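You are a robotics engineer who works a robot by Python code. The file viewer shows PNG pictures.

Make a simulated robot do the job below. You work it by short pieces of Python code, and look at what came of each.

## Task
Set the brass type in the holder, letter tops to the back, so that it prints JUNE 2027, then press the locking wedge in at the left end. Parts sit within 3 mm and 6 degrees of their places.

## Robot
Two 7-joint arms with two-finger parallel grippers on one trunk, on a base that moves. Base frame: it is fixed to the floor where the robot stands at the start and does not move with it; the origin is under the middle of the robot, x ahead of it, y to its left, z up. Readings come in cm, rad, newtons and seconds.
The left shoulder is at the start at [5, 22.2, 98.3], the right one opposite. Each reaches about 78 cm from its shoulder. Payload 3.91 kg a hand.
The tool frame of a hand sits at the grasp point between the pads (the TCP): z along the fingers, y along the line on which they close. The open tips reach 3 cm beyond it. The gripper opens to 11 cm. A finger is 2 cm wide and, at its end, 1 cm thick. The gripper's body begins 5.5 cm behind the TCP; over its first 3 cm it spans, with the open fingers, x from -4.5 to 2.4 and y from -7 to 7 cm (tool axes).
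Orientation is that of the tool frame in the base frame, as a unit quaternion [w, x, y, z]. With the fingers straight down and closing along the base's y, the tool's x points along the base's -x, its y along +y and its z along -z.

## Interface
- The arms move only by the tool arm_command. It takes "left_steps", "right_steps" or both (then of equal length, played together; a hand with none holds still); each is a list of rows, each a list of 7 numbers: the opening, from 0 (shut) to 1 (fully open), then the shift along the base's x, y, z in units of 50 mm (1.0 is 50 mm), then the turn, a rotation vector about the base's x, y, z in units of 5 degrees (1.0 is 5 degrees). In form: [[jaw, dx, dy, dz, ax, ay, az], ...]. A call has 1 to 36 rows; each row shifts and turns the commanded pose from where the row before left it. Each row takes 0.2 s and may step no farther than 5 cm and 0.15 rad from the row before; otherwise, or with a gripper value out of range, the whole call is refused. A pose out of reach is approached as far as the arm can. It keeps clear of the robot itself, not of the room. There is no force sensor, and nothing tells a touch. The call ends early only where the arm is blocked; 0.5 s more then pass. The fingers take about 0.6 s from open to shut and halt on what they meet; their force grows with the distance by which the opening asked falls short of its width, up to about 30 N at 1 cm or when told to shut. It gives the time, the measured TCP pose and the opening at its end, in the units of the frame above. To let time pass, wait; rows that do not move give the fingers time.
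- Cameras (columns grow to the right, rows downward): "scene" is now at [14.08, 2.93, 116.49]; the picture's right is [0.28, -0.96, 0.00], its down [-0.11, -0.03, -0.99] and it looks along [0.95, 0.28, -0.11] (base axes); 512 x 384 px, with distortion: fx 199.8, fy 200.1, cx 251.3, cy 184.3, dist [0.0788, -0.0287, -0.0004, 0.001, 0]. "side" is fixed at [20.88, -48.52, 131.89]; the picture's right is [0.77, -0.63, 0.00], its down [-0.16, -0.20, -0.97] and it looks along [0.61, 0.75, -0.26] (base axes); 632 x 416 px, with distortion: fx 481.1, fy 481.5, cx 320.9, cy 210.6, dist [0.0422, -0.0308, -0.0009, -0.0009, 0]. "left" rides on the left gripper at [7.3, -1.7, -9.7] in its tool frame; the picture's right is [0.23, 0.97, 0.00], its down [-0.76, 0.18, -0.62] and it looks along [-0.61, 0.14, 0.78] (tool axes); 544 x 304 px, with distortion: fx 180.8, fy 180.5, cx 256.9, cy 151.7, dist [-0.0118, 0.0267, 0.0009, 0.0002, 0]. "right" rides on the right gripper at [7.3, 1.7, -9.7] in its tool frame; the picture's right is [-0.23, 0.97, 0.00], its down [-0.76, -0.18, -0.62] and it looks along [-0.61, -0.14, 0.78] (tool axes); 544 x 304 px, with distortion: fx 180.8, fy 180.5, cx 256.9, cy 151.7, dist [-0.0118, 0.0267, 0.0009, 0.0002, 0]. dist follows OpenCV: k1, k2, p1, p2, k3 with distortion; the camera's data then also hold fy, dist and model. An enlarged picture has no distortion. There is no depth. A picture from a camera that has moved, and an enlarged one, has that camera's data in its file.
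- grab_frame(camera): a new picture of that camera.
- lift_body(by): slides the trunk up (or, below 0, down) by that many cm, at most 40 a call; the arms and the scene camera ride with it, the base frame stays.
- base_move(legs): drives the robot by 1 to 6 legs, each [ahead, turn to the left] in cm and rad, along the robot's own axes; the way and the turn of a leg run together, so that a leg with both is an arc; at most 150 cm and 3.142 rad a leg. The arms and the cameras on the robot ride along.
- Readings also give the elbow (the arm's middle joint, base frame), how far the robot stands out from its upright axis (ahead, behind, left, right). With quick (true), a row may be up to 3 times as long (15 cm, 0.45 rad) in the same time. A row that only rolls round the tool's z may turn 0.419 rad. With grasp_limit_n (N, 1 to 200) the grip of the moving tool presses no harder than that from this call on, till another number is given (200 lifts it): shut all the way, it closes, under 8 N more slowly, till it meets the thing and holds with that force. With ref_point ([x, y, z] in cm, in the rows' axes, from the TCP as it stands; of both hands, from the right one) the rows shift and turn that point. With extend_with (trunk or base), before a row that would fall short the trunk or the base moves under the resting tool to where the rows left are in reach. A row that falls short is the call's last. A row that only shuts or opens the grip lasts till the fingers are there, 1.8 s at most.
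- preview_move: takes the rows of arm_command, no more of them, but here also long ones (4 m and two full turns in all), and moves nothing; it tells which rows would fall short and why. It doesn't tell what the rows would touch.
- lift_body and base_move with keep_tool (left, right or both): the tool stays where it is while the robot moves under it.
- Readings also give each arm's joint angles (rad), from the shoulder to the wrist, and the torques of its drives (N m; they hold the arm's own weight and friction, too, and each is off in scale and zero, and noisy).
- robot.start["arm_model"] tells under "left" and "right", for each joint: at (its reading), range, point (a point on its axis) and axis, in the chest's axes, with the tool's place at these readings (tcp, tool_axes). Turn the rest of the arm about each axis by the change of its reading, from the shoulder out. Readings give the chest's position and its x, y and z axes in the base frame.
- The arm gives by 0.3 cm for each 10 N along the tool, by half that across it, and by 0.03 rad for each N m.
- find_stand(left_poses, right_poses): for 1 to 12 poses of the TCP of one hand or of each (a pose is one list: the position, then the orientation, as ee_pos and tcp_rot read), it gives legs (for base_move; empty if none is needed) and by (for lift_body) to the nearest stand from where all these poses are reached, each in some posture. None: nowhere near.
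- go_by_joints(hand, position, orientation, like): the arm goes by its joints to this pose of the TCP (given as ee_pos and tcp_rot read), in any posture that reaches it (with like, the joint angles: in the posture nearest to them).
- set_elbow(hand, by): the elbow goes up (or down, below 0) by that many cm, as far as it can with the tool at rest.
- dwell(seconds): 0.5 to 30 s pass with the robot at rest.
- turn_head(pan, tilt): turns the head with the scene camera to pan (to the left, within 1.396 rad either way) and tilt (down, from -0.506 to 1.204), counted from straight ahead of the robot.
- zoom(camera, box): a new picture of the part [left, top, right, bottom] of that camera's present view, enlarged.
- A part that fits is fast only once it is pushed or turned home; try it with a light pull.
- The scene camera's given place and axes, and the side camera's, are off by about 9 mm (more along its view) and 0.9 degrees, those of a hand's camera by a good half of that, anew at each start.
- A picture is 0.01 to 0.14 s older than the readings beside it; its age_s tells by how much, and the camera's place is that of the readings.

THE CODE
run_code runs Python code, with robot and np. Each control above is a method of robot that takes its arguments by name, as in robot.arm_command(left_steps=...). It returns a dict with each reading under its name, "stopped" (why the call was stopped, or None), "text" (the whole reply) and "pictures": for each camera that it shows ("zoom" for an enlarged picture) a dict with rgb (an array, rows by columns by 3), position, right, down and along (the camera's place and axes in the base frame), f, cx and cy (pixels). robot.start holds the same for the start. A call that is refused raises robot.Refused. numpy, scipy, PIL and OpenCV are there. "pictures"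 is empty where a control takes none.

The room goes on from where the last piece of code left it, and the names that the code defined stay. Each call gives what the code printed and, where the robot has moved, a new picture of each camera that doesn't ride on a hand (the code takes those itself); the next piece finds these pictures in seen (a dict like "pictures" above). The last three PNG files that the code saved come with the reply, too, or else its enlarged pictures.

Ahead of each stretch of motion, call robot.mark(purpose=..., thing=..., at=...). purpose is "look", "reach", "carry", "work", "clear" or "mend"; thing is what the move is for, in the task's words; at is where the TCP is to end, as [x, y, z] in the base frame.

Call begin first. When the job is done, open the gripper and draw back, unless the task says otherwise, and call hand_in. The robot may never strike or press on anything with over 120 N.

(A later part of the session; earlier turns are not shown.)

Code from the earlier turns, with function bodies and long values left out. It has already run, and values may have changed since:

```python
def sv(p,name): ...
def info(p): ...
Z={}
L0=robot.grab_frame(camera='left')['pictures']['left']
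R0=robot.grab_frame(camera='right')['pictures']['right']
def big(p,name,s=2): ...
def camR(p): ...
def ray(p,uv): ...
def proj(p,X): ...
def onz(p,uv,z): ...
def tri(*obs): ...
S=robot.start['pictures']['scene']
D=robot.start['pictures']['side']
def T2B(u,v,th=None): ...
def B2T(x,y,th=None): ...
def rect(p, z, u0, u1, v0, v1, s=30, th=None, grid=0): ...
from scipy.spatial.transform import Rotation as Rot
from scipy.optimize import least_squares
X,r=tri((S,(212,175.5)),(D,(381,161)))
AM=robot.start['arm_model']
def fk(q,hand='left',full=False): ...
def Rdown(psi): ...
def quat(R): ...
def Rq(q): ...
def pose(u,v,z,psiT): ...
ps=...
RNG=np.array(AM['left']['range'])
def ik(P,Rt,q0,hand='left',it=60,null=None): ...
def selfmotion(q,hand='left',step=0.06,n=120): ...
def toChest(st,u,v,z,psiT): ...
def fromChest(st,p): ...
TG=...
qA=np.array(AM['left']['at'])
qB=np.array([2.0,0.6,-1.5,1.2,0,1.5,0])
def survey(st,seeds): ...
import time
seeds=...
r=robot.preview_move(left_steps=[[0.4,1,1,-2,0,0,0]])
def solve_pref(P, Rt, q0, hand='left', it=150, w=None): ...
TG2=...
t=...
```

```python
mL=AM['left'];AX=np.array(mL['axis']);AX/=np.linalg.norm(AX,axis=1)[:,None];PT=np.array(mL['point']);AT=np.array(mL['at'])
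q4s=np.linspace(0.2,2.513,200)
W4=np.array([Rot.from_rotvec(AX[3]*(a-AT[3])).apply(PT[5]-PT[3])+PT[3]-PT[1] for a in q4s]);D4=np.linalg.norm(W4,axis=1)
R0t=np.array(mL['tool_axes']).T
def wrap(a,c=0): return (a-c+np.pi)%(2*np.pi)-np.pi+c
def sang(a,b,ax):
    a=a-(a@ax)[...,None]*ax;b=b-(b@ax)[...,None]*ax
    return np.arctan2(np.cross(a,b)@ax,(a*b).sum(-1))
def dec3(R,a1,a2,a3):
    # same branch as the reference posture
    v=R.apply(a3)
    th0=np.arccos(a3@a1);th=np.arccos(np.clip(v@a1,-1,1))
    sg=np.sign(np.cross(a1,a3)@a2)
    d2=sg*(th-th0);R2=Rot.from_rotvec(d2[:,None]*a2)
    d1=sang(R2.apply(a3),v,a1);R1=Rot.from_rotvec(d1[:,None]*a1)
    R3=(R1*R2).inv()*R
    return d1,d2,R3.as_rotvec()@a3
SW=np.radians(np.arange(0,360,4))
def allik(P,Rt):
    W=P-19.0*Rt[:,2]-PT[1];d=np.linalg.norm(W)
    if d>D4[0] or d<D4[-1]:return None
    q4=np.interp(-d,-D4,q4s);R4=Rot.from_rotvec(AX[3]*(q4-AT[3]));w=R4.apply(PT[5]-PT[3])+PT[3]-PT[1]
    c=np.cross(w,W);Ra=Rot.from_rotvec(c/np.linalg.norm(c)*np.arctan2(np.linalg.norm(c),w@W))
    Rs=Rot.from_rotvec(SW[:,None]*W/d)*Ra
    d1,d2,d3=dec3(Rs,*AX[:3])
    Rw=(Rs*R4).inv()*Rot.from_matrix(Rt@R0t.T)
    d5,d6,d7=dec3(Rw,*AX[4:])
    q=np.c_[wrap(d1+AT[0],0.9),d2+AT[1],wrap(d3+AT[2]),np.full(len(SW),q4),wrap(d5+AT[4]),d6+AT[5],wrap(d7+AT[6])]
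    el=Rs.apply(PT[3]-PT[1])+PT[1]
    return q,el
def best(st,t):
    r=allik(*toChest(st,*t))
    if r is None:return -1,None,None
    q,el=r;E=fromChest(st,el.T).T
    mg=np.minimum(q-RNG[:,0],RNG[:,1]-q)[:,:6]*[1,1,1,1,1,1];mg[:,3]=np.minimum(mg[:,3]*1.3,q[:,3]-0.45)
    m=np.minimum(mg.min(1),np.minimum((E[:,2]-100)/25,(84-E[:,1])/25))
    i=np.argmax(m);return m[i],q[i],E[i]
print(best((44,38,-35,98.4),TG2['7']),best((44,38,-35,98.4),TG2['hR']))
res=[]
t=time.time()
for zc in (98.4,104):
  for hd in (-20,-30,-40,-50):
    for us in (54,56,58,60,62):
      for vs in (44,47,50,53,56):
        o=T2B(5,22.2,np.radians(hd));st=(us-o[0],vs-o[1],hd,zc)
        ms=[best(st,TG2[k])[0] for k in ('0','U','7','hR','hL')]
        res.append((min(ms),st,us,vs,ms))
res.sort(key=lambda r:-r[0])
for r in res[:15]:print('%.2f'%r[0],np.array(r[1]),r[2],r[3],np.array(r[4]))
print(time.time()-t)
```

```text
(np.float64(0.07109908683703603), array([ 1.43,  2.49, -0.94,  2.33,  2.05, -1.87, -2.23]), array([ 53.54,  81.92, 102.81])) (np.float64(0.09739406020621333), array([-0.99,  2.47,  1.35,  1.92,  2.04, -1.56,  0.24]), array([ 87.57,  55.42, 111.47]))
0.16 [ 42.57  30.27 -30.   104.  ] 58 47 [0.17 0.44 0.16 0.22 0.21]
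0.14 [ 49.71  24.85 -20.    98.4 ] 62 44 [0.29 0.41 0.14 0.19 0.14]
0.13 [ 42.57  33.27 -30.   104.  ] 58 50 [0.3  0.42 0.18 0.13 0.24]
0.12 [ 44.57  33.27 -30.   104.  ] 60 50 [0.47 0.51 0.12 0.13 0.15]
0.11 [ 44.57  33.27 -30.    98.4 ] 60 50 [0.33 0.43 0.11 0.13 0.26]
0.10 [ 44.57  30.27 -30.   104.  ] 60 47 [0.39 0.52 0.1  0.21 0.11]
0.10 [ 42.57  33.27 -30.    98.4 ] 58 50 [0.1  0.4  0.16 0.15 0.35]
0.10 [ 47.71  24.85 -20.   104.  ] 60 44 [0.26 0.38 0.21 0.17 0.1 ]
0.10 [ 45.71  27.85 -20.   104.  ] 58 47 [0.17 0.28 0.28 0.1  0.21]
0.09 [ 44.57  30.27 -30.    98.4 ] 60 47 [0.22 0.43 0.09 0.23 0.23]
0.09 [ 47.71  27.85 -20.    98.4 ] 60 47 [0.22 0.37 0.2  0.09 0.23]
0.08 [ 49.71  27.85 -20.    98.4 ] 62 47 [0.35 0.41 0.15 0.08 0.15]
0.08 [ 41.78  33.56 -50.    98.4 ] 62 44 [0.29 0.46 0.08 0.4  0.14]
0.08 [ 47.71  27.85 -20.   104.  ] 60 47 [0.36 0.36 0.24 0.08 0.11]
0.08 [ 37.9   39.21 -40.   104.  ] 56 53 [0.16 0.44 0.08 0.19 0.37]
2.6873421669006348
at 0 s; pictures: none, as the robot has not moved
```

```python
def best2(st,t,br):
    r=allik(*toChest(st,*t))
    if r is None:return -1,None,None
    q,el=r;E=fromChest(st,el.T).T;q=q.copy()
    if br=='B':
        q[:,0]=wrap(q[:,0]+np.pi,0.9);q[:,1]=np.pi-q[:,1];q[:,2]=wrap(q[:,2]+np.pi)
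    mg=np.minimum(q-RNG[:,0],RNG[:,1]-q)[:,:6]*[1,1,1,1,1,1];mg[:,3]=np.minimum(mg[:,3]*1.3,q[:,3]-0.45)
    m=np.minimum(mg.min(1),np.minimum((E[:,2]-100)/25,(84-E[:,1])/25))
    i=np.argmax(m);return m[i],q[i],E[i]
for br in 'AB':
  res=[]
  for zc in (98.4,102,106,110):
    for hd in (0,-10,-15,-20,-25,-30,-35,-40,-50):
      for us in (54,55.5,57,58.5,60,62):
        for vs in (44,46,48,50,53,56):
          o=T2B(5,22.2,np.radians(hd));st=(us-o[0],vs-o[1],hd,zc)
          ms=[best2(st,TG2[k],br)[0] for k in ('0','U','7','N','hR','hL')]
          res.append((min(ms),st,us,vs,ms))
  res.sort(key=lambda r:-r[0])
  print(br)
  for r in res[:10]:print('%.2f'%r[0],np.array(r[1]),r[2],r[3],np.array(r[4]))
```

```text
A
0.16 [ 41.57  31.27 -30.   110.  ] 57 48 [0.22 0.3  0.17 0.29 0.16 0.2 ]
0.15 [ 43.07  31.27 -30.   102.  ] 58.5 48 [0.22 0.47 0.15 0.27 0.21 0.23]
0.15 [ 44.59  27.99 -25.   106.  ] 58.5 46 [0.24 0.37 0.2  0.35 0.17 0.15]
0.15 [ 46.09  27.99 -25.    98.4 ] 60 46 [0.17 0.41 0.15 0.25 0.19 0.23]
0.15 [ 43.07  31.27 -30.   106.  ] 58.5 48 [0.32 0.45 0.15 0.27 0.18 0.16]
0.14 [ 41.57  31.27 -30.   106.  ] 57 48 [0.14 0.36 0.2  0.28 0.18 0.23]
0.14 [ 46.09  27.99 -25.   102.  ] 60 46 [0.3  0.47 0.15 0.3  0.18 0.14]
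0.14 [ 43.07  33.27 -30.    98.4 ] 58.5 50 [0.17 0.41 0.15 0.24 0.14 0.33]
0.14 [ 40.17  34.68 -35.   106.  ] 57 50 [0.23 0.43 0.14 0.22 0.19 0.26]
0.14 [ 43.07  33.27 -30.   102.  ] 58.5 50 [0.3  0.44 0.17 0.23 0.14 0.25]
B
0.27 [ 41.67  37.68 -35.    98.4 ] 58.5 53 [0.27 0.51 0.32 0.43 0.53 0.32]
0.27 [ 43.07  36.27 -30.    98.4 ] 58.5 53 [0.27 0.52 0.32 0.37 0.55 0.36]
0.27 [ 44.59  34.99 -25.    98.4 ] 58.5 53 [0.27 0.52 0.32 0.31 0.58 0.37]
0.27 [ 46.09  34.99 -25.    98.4 ] 60 53 [0.42 0.48 0.27 0.31 0.6  0.31]
0.27 [ 44.57  36.27 -30.    98.4 ] 60 53 [0.42 0.54 0.27 0.37 0.57 0.31]
0.27 [ 43.17  37.68 -35.    98.4 ] 60 53 [0.42 0.54 0.27 0.43 0.53 0.31]
0.26 [ 49.42  29.85 -15.    98.4 ] 60 50 [0.33 0.41 0.32 0.27 0.63 0.26]
0.26 [ 47.71  30.85 -20.    98.4 ] 60 50 [0.33 0.47 0.37 0.34 0.62 0.26]
0.26 [ 46.09  31.99 -25.    98.4 ] 60 50 [0.33 0.53 0.37 0.39 0.59 0.26]
0.26 [ 44.57  33.27 -30.    98.4 ] 60 50 [0.33 0.52 0.37 0.45 0.56 0.26]
at 0 s; pictures: none, as the robot has not moved
```

```python
st=(45.3,34.5,-26,98.4);print(fromChest(st,[5,22.2,0]))
def rng(st,t,br,thr=0.15):
    r=allik(*toChest(st,*t));q,el=r;E=fromChest(st,el.T).T;q=q.copy()
    if br=='B':
        q[:,0]=wrap(q[:,0]+np.pi,0.9);q[:,1]=np.pi-q[:,1];q[:,2]=wrap(q[:,2]+np.pi)
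    mg=np.minimum(q-RNG[:,0],RNG[:,1]-q)[:,[0,1,2,4,5]].min(1)
    ok=(mg>thr)&(E[:,2]>100)
    return q[ok],E[ok]
for n,t in TG2.items():
    q,E=rng(st,t,'B');print(n)
    for i in range(0,len(q),max(1,len(q)//4)):print('   ',q[i],E[i])
```

```text
[59.53 52.26 98.4 ]
J
    [ 2.42  0.24  2.16  1.3  -2.65 -1.27  2.69] [ 81.02  51.35 119.07]
    [ 2.27  0.16  1.96  1.3  -2.39 -1.37  2.55] [ 82.86  48.15 116.53]
    [ 2.11  0.11  1.76  1.3  -2.15 -1.5   2.44] [ 84.66  45.85 113.14]
    [ 1.94  0.1   1.55  1.3  -1.93 -1.65  2.36] [ 86.29  44.64 109.15]
    [ 1.78  0.12  1.34  1.3  -1.72 -1.82  2.31] [ 87.62  44.6  104.88]
U
    [ 2.25  1.06 -2.19  1.07  1.85 -1.71 -0.4 ] [ 82.4   69.11 107.54]
    [ 2.22  0.16  2.14  1.07 -2.47 -1.41 -1.28] [ 83.71  47.67 115.25]
    [ 2.03  0.08  1.8   1.07 -2.1  -1.57 -1.43] [ 85.37  44.48 111.11]
    [ 1.82  0.07  1.45  1.07 -1.75 -1.78 -1.5 ] [ 86.96  43.35 105.99]
    [ 2.19  1.08 -2.08  1.07  1.79 -1.75 -0.39] [ 82.62  69.27 106.66]
N
    [ 2.75 -0.07  1.84  2.14 -2.68 -1.02 -2.48] [ 69.96  46.85 125.81]
    [ 2.52 -0.12  1.68  2.14 -2.44 -1.16 -2.71] [ 74.65  43.12 122.43]
    [ 2.27 -0.13  1.51  2.14 -2.25 -1.33 -2.89] [ 79.11  40.79 117.75]
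    [ 2.03 -0.09  1.34  2.14 -2.1  -1.54 -3.04] [ 83.01  40.02 112.13]
    [ 1.8  -0.02  1.19  2.14 -1.98 -1.76  3.13] [ 86.03  40.89 106.02]
E
    [ 2.54  0.11  2.15  1.59 -2.66 -1.16 -2.25] [ 77.37  49.01 122.08]
    [ 2.37  0.02  1.96  1.59 -2.41 -1.28 -2.43] [ 79.71  45.07 119.16]
    [ 2.18 -0.04  1.76  1.59 -2.18 -1.43 -2.57] [ 82.05  42.21 115.17]
    [ 1.98 -0.05  1.55  1.59 -1.99 -1.6  -2.67] [ 84.22  40.65 110.44]
    [ 1.79 -0.03  1.34  1.59 -1.8  -1.8  -2.73] [ 86.06  40.52 105.32]
0
    [ 2.25  1.06 -2.09  0.81  1.74 -1.85 -1.78] [ 82.4   69.   107.74]
    [ 2.27  0.37  2.15  0.81 -2.61 -1.54 -2.42] [ 84.19  54.09 115.09]
    [ 2.15  0.32  1.87  0.81 -2.29 -1.63 -2.53] [ 85.57  51.91 112.95]
    [ 2.01  0.3   1.59  0.81 -1.98 -1.75 -2.6 ] [ 86.91  50.68 110.13]
7
    [ 2.75 -0.15  1.69  2.28 -2.66 -1.02  2.23] [ 68.85  45.08 125.81]
    [ 2.5  -0.16  1.53  2.28 -2.44 -1.16  1.99] [ 74.31  42.13 122.24]
    [ 2.25 -0.12  1.37  2.28 -2.27 -1.34  1.8 ] [ 79.37  40.65 117.4 ]
    [ 2.01 -0.06  1.22  2.28 -2.14 -1.55  1.65] [ 83.65  40.77 111.66]
    [ 1.78  0.05  1.09  2.28 -2.04 -1.78  1.52] [ 86.8   42.47 105.46]
hR
    [ 2.56  0.4  -2.27  1.92  2.4  -1.2  -0.09] [ 78.69  54.18 121.19]
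    [ 1.83  0.58 -1.39  1.92  1.89 -1.79  0.28] [ 88.46  54.42 105.38]
    [ 2.1   0.58 -1.71  1.92  2.04 -1.57  0.19] [ 86.26  55.61 111.22]
    [ 2.35  0.52 -2.01  1.92  2.2  -1.38  0.07] [ 82.92  55.53 116.63]
hL
    [ 1.94  1.16 -1.41  2.27  2.01 -1.84  0.07] [ 82.53  70.56 103.58]
    [ 2.09  1.17 -1.58  2.27  2.04 -1.79  0.04] [ 81.76  70.99 105.14]
    [ 2.25  1.16 -1.76  2.27  2.06 -1.73  0.01] [ 80.95  71.31 106.7 ]
    [ 2.4   1.14 -1.93  2.27  2.08 -1.67 -0.02] [ 80.09  71.51 108.27]
    [ 2.53  1.12 -2.08  2.27  2.11 -1.62 -0.06] [ 79.19  71.59 109.82]
    [ 2.64  1.08 -2.21  2.27  2.13 -1.56 -0.09] [ 78.26  71.55 111.35]
    [ 2.74  1.04 -2.33  2.27  2.16 -1.51 -0.12] [ 77.3   71.4  112.85]
at 0 s; pictures: none, as the robot has not moved
```

```python
Z['r1']=robot.zoom(camera='right',box=[424,150,544,240])['pictures']['zoom'];big(Z['r1'],'a.png',2)
Z['c1']=robot.zoom(camera='scene',box=[158,182,244,246])['pictures']['zoom'];big(Z['c1'],'b.png',2)
Z['r2']=robot.zoom(camera='right',box=[170,140,300,215])['pictures']['zoom'];big(Z['r2'],'c.png',1)
```

```text
at 0 s; pictures: a.png, b.png, c.png
```

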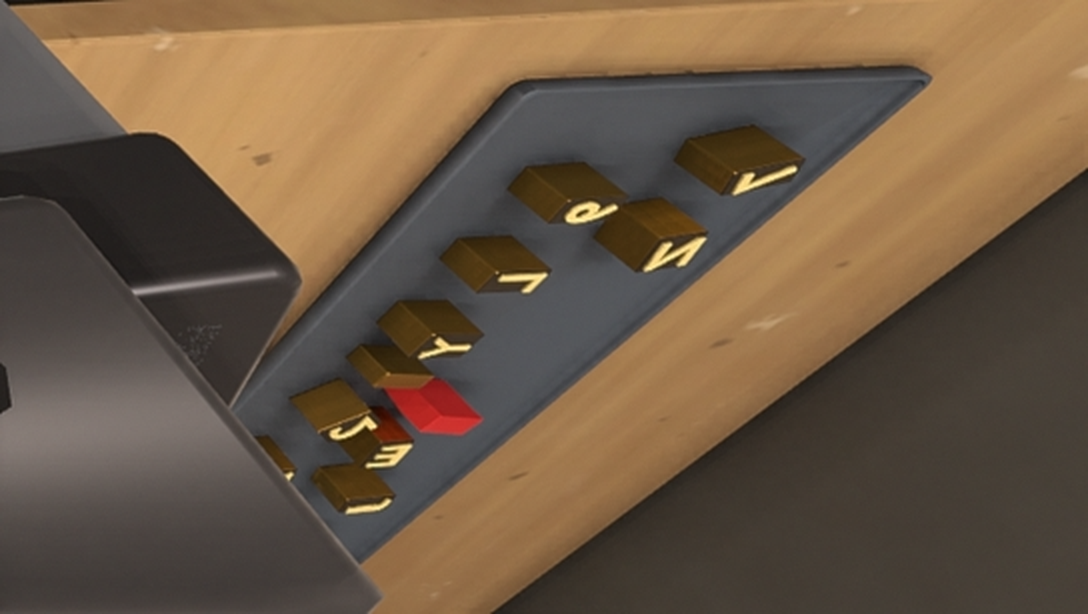

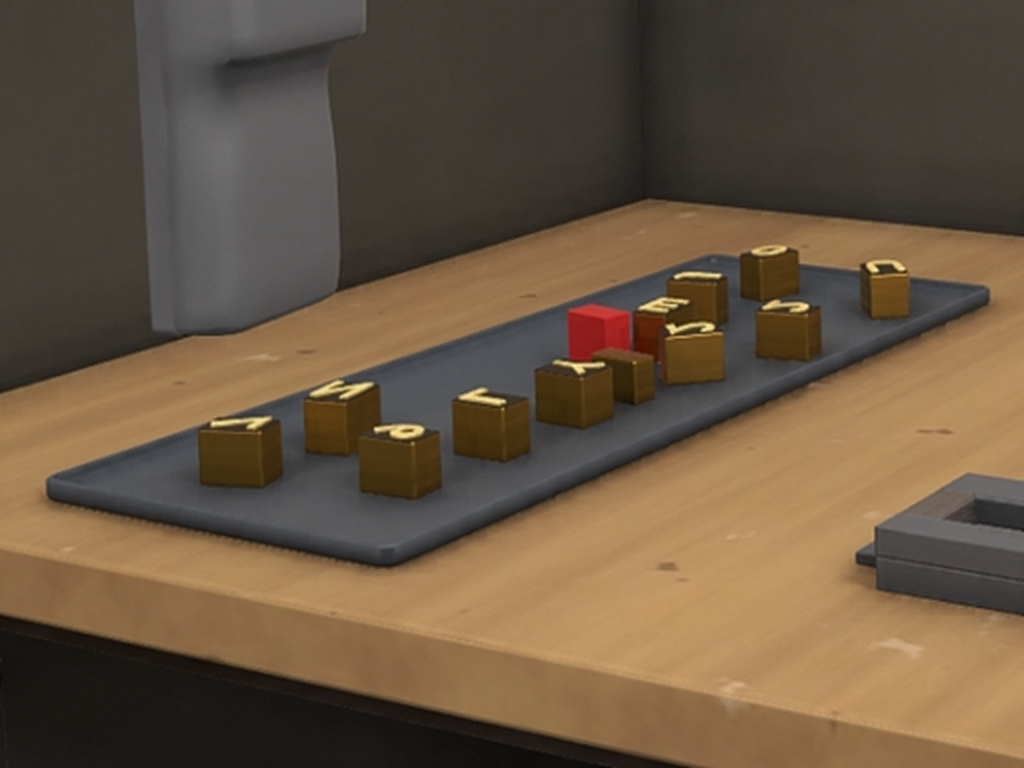

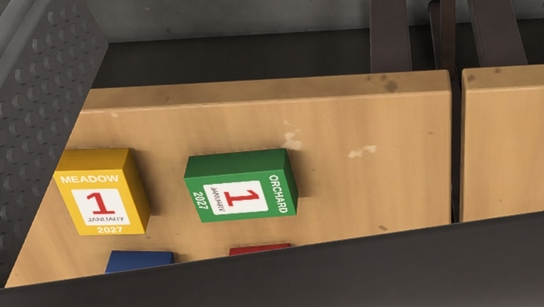

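```python
CAL={k:np.zeros(6) for k in ('scene','side','left','right')}
def cor(p,c):
    # c: shift (cm) and turn (rad) in the camera's own axes
    R=camR(p);U_,_,V_=np.linalg.svd(R);R=U_@V_
    R2=R@Rot.from_rotvec(c[3:]).as_matrix();q=dict(p)
    q['position']=np.array(p['position'])+R@c[:3];q['right'],q['down'],q['along']=R2.T
    return q
SIG={'scene':[.6,.6,1.0,.012,.012,.012],'side':[.6,.6,1.0,.012,.012,.012],'left':[.35,.35,.6,.007,.007,.007],'right':[.35,.35,.6,.007,.007,.007]}
h=lambda x,y:(x/2,y/2)
OB=[('6',[('side',Z['s1'],(243,234)),('scene',Z['c1'],h(405,431)),('right',Z['r1'],h(583,213))]),
('Y',[('side',Z['s1'],(493,192)),('scene',Z['c1'],h(579,366)),('right',Z['r1'],h(441,346))]),
('N',[('side',Z['s1'],(252,175)),('scene',Z['c1'],h(343,388)),('right',Z['r1'],h(675,254))]),
('7',[('side',Z['s1'],(157,195)),('scene',Z['c1'],h(272,421)),('right',Z['r1'],h(735,193))]),
('E',[('side',Z['s2'],(193,185)),('scene',Z['c1'],h(664,304)),('right',Z['r1'],h(388,456))]),
('W',[('side',Z['s1'],(587,129)),('scene',Z['c1'],h(599,311)),('right',Z['r1'],h(453,424))]),
('0',[('side',Z['s2'],(404,132)),('scene',Z['c1'],h(769,250))]),
('U',[('side',Z['s2'],(493,178)),('scene',Z['c1'],h(885,267))]),
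('trayNR',[('side',Z['s1'],(145,355)),('scene',Z['c1'],h(387,551)),('right',Z['r1'],h(522,88))]),
('knot',[('scene',Z['c1'],h(668,566)),('right',Z['r1'],h(262,160)),('side',Z['a'],(230,260))]),
('white',[('scene',Z['c1'],h(262,357)),('right',Z['r1'],h(765,322)),('side',Z['s1'],(320,114))]),
('hFL',[('side',Z['s3'],(63,90)),('scene',Z['c1'],h(876,527))]),
('hFR',[('side',Z['s3'],(380,299)),('scene',Z['b'],(432,238))]),
('hBR',[('side',Z['s3'],(552,255)),('scene',Z['b'],(451,220))]),
('tabFR',[('side',D,(397,384)),('scene',S,(340.5,268)),('right',Z['r2'],(464,86))]),
('legR',[('right',R0,h(549,166)),('left',L0,h(404,170))]),
('legL',[('right',R0,h(778,153)),('left',L0,h(602,246))]),
]
def BA0(OB):
    cams=list(CAL);X0=np.array([tri(*[(p,uv) for c,p,uv in o])[0] for n,o in OB])
    def f(x):
        C={c:x[6*i:6*i+6] for i,c in enumerate(cams)};X=x[24:].reshape(-1,3);r=[]
        for (n,o),P in zip(OB,X):
            for c,p,uv in o:r+=list((proj(cor(p,C[c]),P)-uv)/1.5)
            if n.startswith('leg'):r.append(P[2]/1.0)
        for c in cams:r+=list(C[c]/SIG[c])
        d=dict(zip([n for n,o in OB],X))
        for a,b in [('6','Y'),('6','N'),('6','7'),('6','E'),('6','0'),('6','U'),('knot','white'),('knot','tabFR'),('hFL','hFR'),('hFL','hBR')]:r.append((d[a][2]-d[b][2])/0.1)
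        return np.array(r)
    s=least_squares(f,np.r_[np.zeros(24),X0.ravel()],loss='soft_l1')
    return {c:s.x[6*i:6*i+6] for i,c in enumerate(cams)},dict(zip([n for n,o in OB],s.x[24:].reshape(-1,3))),s
C0,X0,s=BA0(OB);print(s.cost)
for c in C0:print(c,C0[c][:3],np.degrees(C0[c][3:]))
for n in X0:print(n,X0[n],B2T(*X0[n][:2]))
```

```text
6.184055461854493
scene [ 0.21  0.   -0.6 ] [-1.    0.02  0.01]
side [0.05 0.09 0.14] [ 0.06 -0.19 -0.19]
left [0.04 0.04 0.01] [-0.14  0.12  0.09]
right [ 0.04 -0.01 -0.01] [-0.07 -0.26 -0.02]
6 [89.34 51.73 90.32] [80.14 65.07]
Y [99.29 49.94 90.3 ] [90.26 64.86]
N [93.49 57.17 90.34] [83.4 71.1]
7 [89.47 57.54 90.28] [79.36 70.83]
E [109.38  51.22  90.32] [100.02  67.7 ]
W [106.23  52.81  90.71] [96.67 68.77]
0 [120.99  51.33  90.31] [111.47  69.63]
U [119.17  44.52  90.32] [110.73  62.62]
trayNR [82.88 48.35 88.25] [74.3  60.72]
knot [85.96 39.45 87.54] [78.73 52.41]
white [105.39  69.37  87.54] [93.24 85.  ]
hFL [85.6  31.61 89.83] [79.6  44.61]
hFR [82.73 13.12 89.83] [79.66 25.9 ]
hBR [88.92 11.99 89.84] [85.95 25.75]
tabFR [70.14 -6.18 87.53] [70.24  4.87]
legR [75.68 -3.11  0.04] [75.24  8.77]
legL [88.76 73.24  0.03] [76.21 86.23]
at 0 s; pictures: none, as the robot has not moved
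```

```python
TG2={'J':(105.7,69.2,92.4,10),'U':(110.7,62.6,92.4,135),'N':(83.4,71.1,92.4,100),'E':(100,67.7,92.4,90),'0':(111.5,69.6,96.5,70),'7':(79.4,70.8,92.4,20),'7u':(79.4,70.8,97,20),'hR':(82.8,28,92.4,90),'hRu':(82.8,28,97,90),'hL':(82.8,43,92.4,90)}
res=[]
for zc in (98.4,102,106):
    for hd in (-20,-25,-30,-35,-40):
      for us in (57,58,59,60,61,62):
        for vs in (46,47.5,49,50.5,52):
          o=T2B(5,22.2,np.radians(hd));st=(us-o[0],vs-o[1],hd,zc)
          ms=[best2(st,TG2[k],'A')[0] for k in ('0','7','7u','N','hR','hRu','hL')]
          res.append((min(ms),st,us,vs,ms))
res.sort(key=lambda r:-r[0])
for r in res[:12]:print('%.2f'%r[0],np.array(r[1]),r[2],r[3],np.array(r[4]))
print([ (round(r[0],2),np.round(r[1],1).tolist()) for r in res if r[1][3]==98.4][:5])
```

```text
0.15 [ 44.57  33.77 -30.   102.  ] 60 50.5 [0.23 0.16 0.16 0.2  0.15 0.15 0.19]
0.14 [ 43.57  32.27 -30.   106.  ] 59 49 [0.14 0.18 0.17 0.24 0.18 0.2  0.16]
0.14 [ 44.57  32.27 -30.   102.  ] 60 49 [0.16 0.14 0.15 0.23 0.2  0.2  0.17]
0.13 [ 43.57  33.77 -30.   106.  ] 59 50.5 [0.22 0.17 0.18 0.22 0.13 0.15 0.18]
0.13 [ 46.09  30.99 -25.   102.  ] 60 49 [0.16 0.21 0.2  0.26 0.13 0.13 0.17]
0.13 [ 45.57  33.77 -30.   102.  ] 61 50.5 [0.34 0.13 0.13 0.2  0.14 0.15 0.14]
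0.12 [ 47.09  30.99 -25.   102.  ] 61 49 [0.28 0.19 0.18 0.26 0.13 0.13 0.12]
0.12 [ 45.57  32.27 -30.   102.  ] 61 49 [0.28 0.12 0.13 0.22 0.19 0.2  0.12]
0.12 [ 44.57  33.77 -30.   106.  ] 60 50.5 [0.33 0.15 0.17 0.21 0.12 0.15 0.13]
0.12 [ 41.17  36.68 -35.   106.  ] 58 52 [0.15 0.12 0.12 0.17 0.15 0.17 0.24]
0.12 [ 48.09  29.49 -25.    98.4 ] 62 47.5 [0.19 0.14 0.12 0.22 0.17 0.16 0.15]
0.12 [ 47.09  30.99 -25.    98.4 ] 61 49 [0.15 0.17 0.13 0.24 0.13 0.12 0.2 ]
[(np.float64(0.12), [48.1, 29.5, -25.0, 98.4]), (np.float64(0.12), [47.1, 31.0, -25.0, 98.4]), (np.float64(0.11), [48.1, 31.0, -25.0, 98.4]), (np.float64(0.1), [48.1, 28.0, -25.0, 98.4]), (np.float64(0.1), [49.7, 26.8, -20.0, 98.4])]
at 0 s; pictures: none, as the robot has not moved
```

```python
robot.mark(purpose='reach',thing='brass type on the tray',at=[92.0,23.5,113.4])
r=robot.base_move(legs=[[0,float(np.radians(41))],[39.0,0],[22.3,float(np.radians(-80))]])
print(r['text'])
robot.mark(purpose='look',thing='type tray and holder',at=r['left_ee_pos'])
r=robot.turn_head(pan=1.15,tilt=0.6)
print(r['text']);x,y,hd=r['robot x, y, heading'];print(B2T(x,y),np.degrees(hd)+9)
L1=robot.grab_frame(camera='left')['pictures']['left'];big(L1,'a.png')
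```

```text
time: 7.8
left_ee_pos: [92.52, 22.92, 113.36]
left_tcp_rot: [0.0, 0.334, 0.943, 0.0]
left_gripper_width: 11.01
left_joint angles: [-0.23, 2.505, 0.791, 1.503, 2.501, -1.88, 0.592]
left_joint torques: [6.73, 4.03, 3.75, -4.06, 0.07, -0.04, 0.06]
left_elbow: [83.76, 48.23, 122.18]
right_ee_pos: [76.43, -4.53, 119.37]
right_tcp_rot: [0.002, 0.334, 0.943, 0.0]
right_gripper_width: 11.01
right_joint angles: [2.674, 0.047, -2.199, 0.836, -0.445, 2.009, -2.463]
right_joint torques: [7.23, 2.87, 0.93, -3.54, 0.12, 0.01, 0.08]
right_elbow: [50.82, -3.46, 124.48]
trunk travel left (down, up): [-22.5, 25.7]
robot x, y, heading: [49.87, 25.62, -0.682]
stands out: [44.5, 29.3, 46.2, 29.5]
chest position: [49.83, 25.79, 98.36]
chest axes: [[0.7766, -0.6299, 0.0001], [0.6299, 0.7766, 0.0], [-0.0001, 0.0001, 1.0]]
head pan, tilt: [0.283, 0.112]
time: 9.4
left_ee_pos: [92.53, 22.9, 113.36]
left_tcp_rot: [0.0, 0.334, 0.943, 0.0]
left_gripper_width: 11.01
left_joint angles: [-0.23, 2.505, 0.791, 1.503, 2.501, -1.88, 0.592]
left_joint torques: [6.32, 4.69, 3.7, -4.14, 0.07, -0.07, 0.06]
left_elbow: [83.54, 48.42, 122.37]
right_ee_pos: [76.45, -4.55, 119.36]
right_tcp_rot: [0.002, 0.334, 0.943, 0.0]
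right_gripper_width: 11.01
right_joint angles: [2.674, 0.047, -2.199, 0.836, -0.445, 2.009, -2.463]
right_joint torques: [7.46, 3.67, 0.91, -3.4, 0.15, 0.03, 0.06]
right_elbow: [50.82, -3.46, 124.48]
trunk travel left (down, up): [-22.5, 25.7]
robot x, y, heading: [49.88, 25.62, -0.684]
stands out: [44.5, 29.3, 46.2, 29.5]
chest position: [49.85, 25.78, 98.36]
chest axes: [[0.7765, -0.6301, 0.0], [0.6301, 0.7765, 0.0], [0.0, 0.0, 1.0]]
head pan, tilt: [1.148, 0.6]
[45.26 33.11] -30.19031318694831
at 9 s; pictures: scene, side, a.png
```

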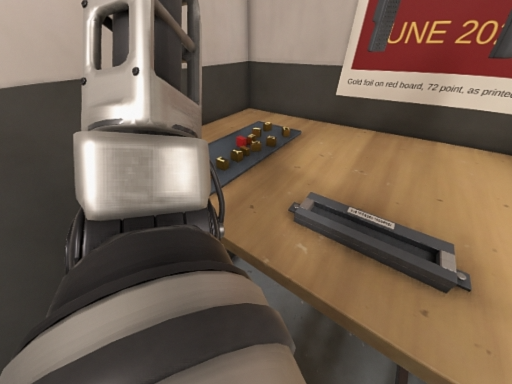

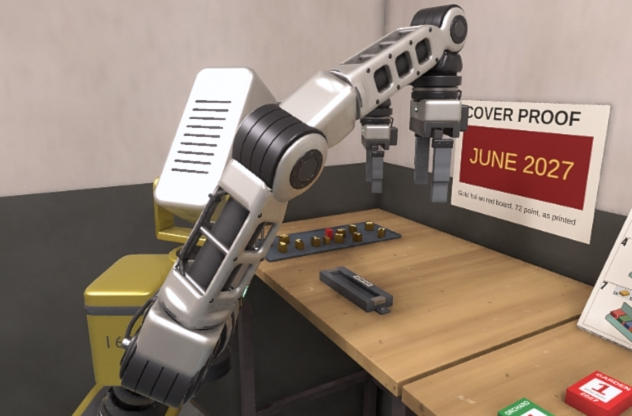

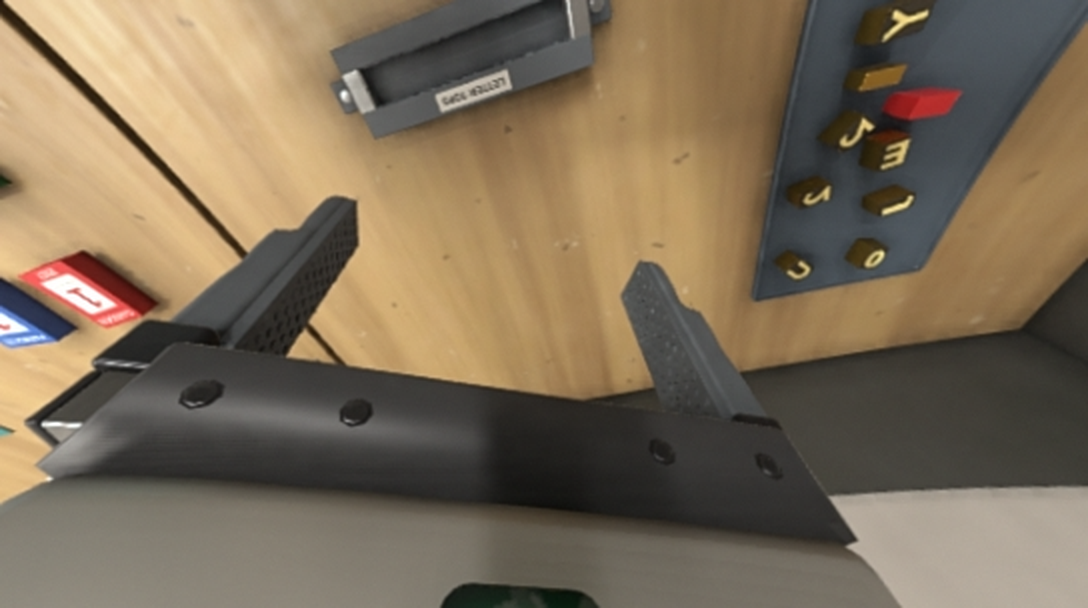

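```python
def zm(cam,box,key=None):
    p=robot.zoom(camera=cam,box=[int(round(b)) for b in box])['pictures']['zoom'];p['cam']=cam
    if key:Z[key]=p
    return p
big(zm('scene',[280,180,370,248],'c2'),'a.png');big(zm('scene',[390,228,480,296],'c3'),'b.png');big(zm('scene',[210,112,305,183],'c4'),'c.png')
print(info(Z['c2']))
```

```text
{'position': [61.74, 27.74, 111.41], 'right': [0.4506, -0.8927, 0.0], 'down': [-0.5041, -0.2545, -0.8253], 'along': [0.7368, 0.3719, -0.5647], 'f': 1140.0, 'cx': -155.7, 'cy': 24.1, 'age_s': 0.02, 'rgb': (384, 512, 3), 'cam': 'scene'}
at 9 s; pictures: a.png, b.png, c.png
```

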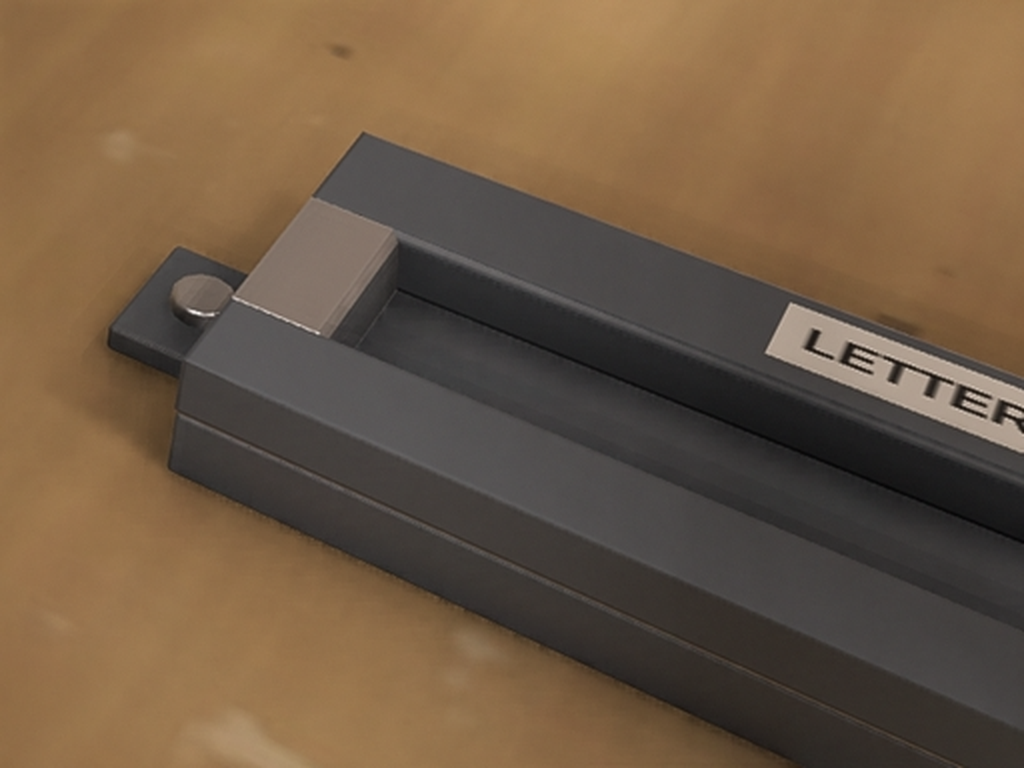

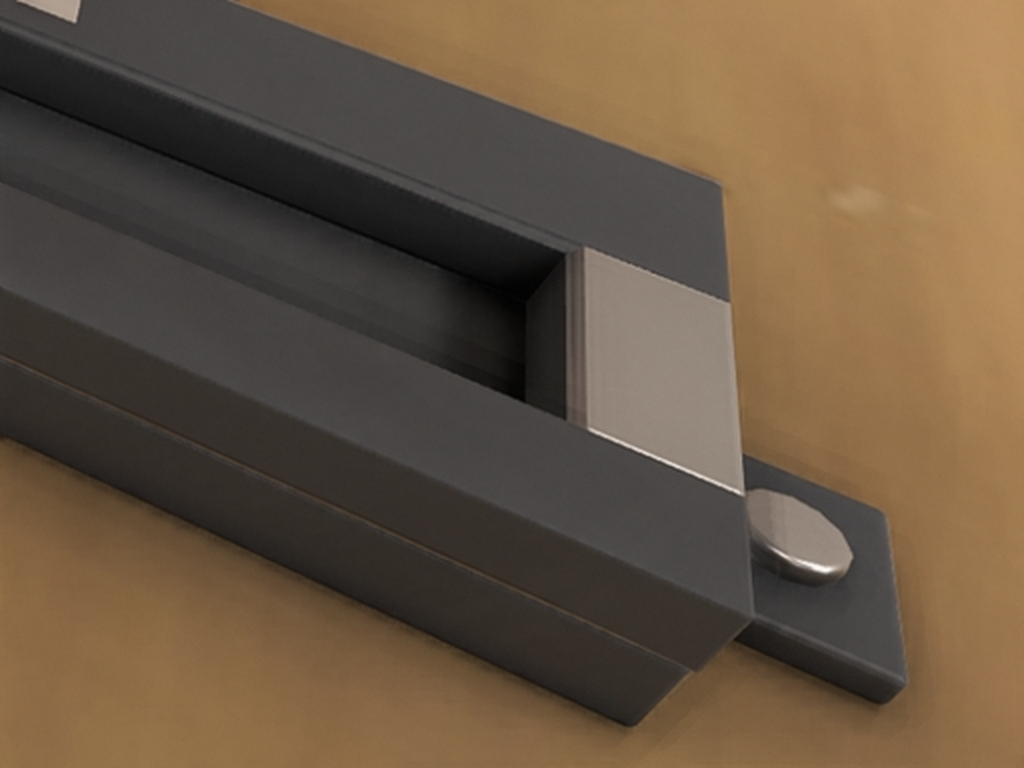

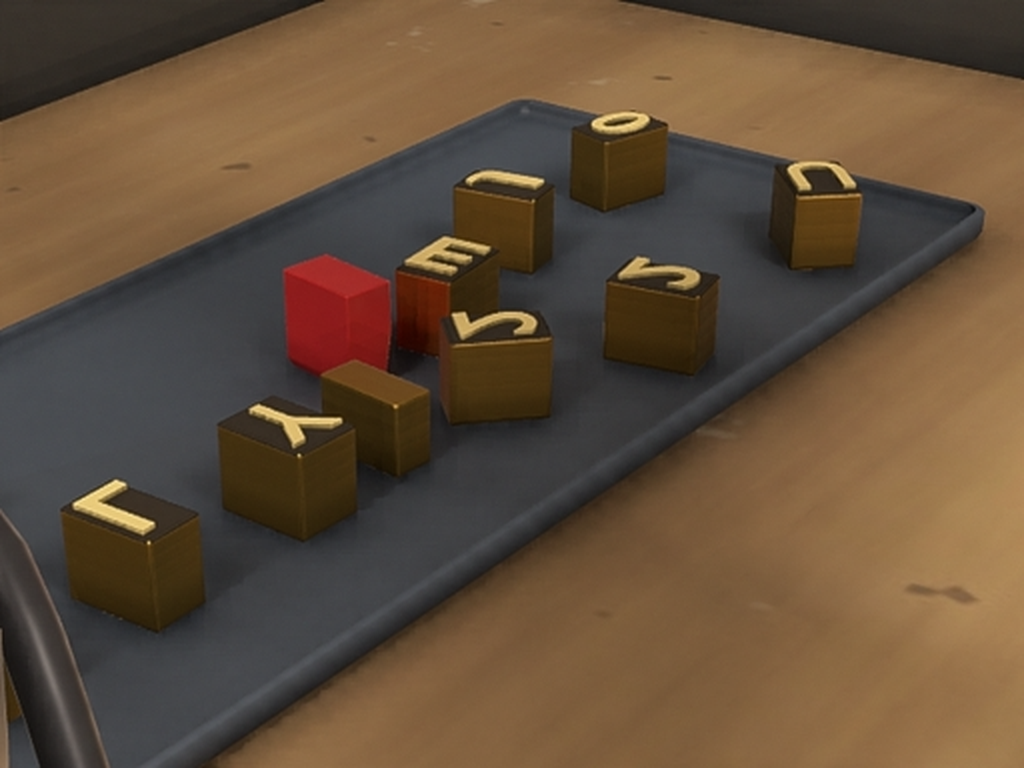

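```python
big(zm('left',[160,0,310,84],'l1'),'a.png');big(zm('left',[375,0,505,73],'l2'),'b.png');big(zm('left',[365,60,515,154],'l3'),'c.png')
print(info(Z['l1']))
```

```text
{'position': [85.98, 26.23, 123.18], 'right': [0.4371, 0.8994, -0.0004], 'down': [0.703, -0.3414, 0.6239], 'along': [0.561, -0.273, -0.7815], 'f': 654.6, 'cx': 351.3, 'cy': 550.8, 'age_s': 0.018, 'rgb': (307, 544, 3), 'cam': 'left'}
at 9 s; pictures: a.png, b.png, c.png
```

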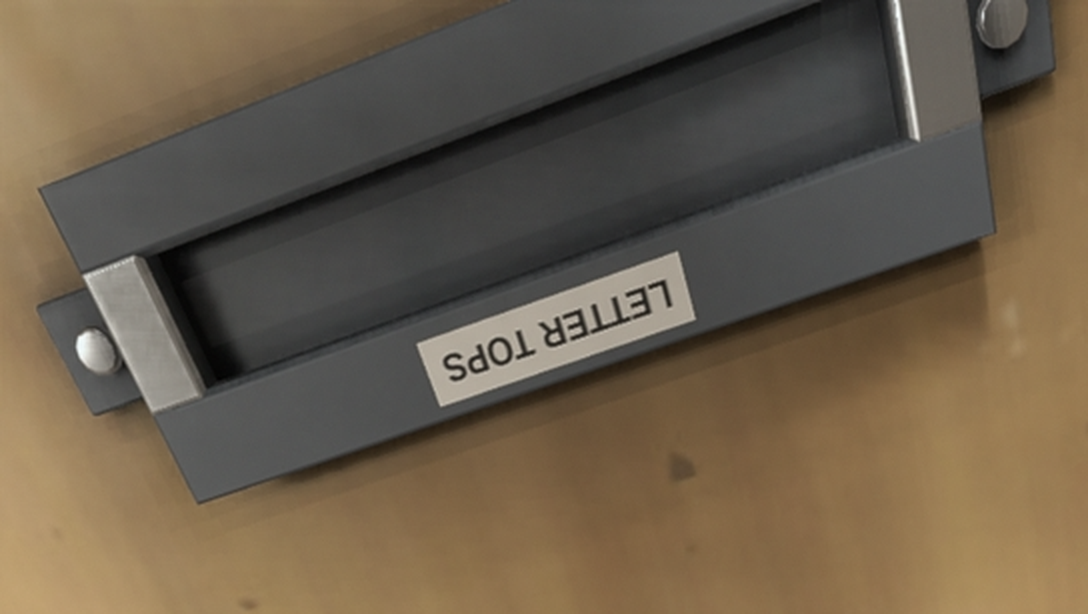

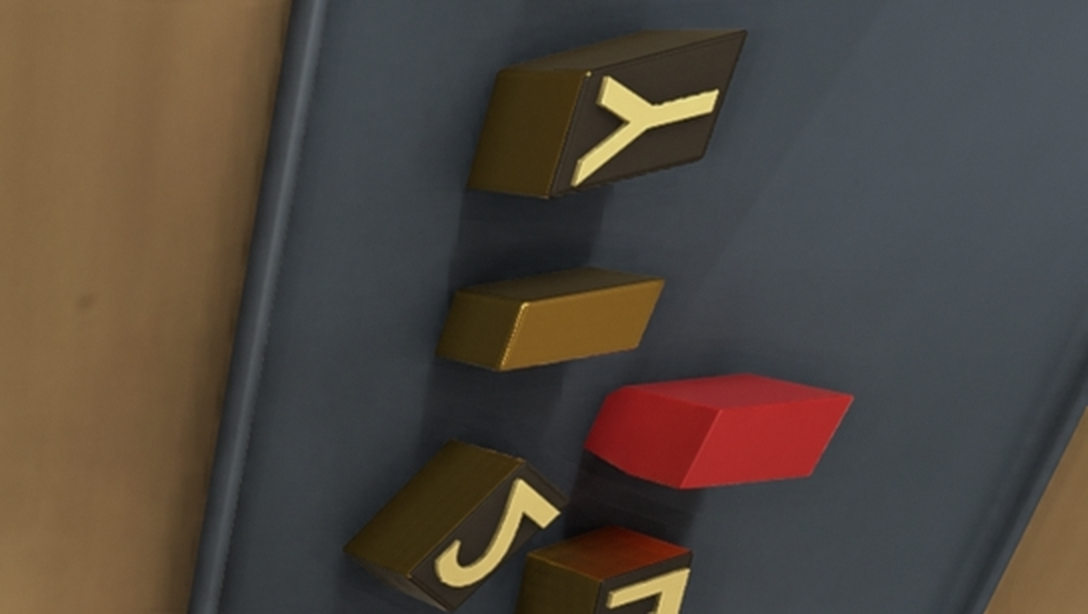

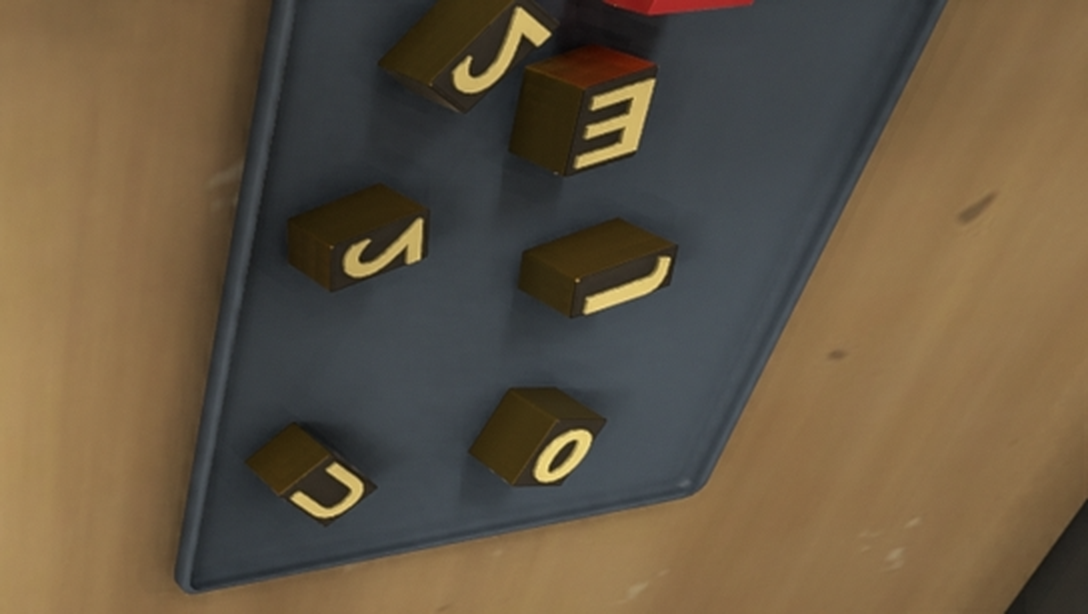

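```python
big(zm('left',[115,88,206,139],'f1'),'a.png');big(zm('left',[285,120,376,171],'f2'),'b.png')
big(zm('scene',[355,0,512,75],'f3'),'c.png')
RD={'L1':r}
```

```text
at 9 s; pictures: a.png, b.png, c.png
```

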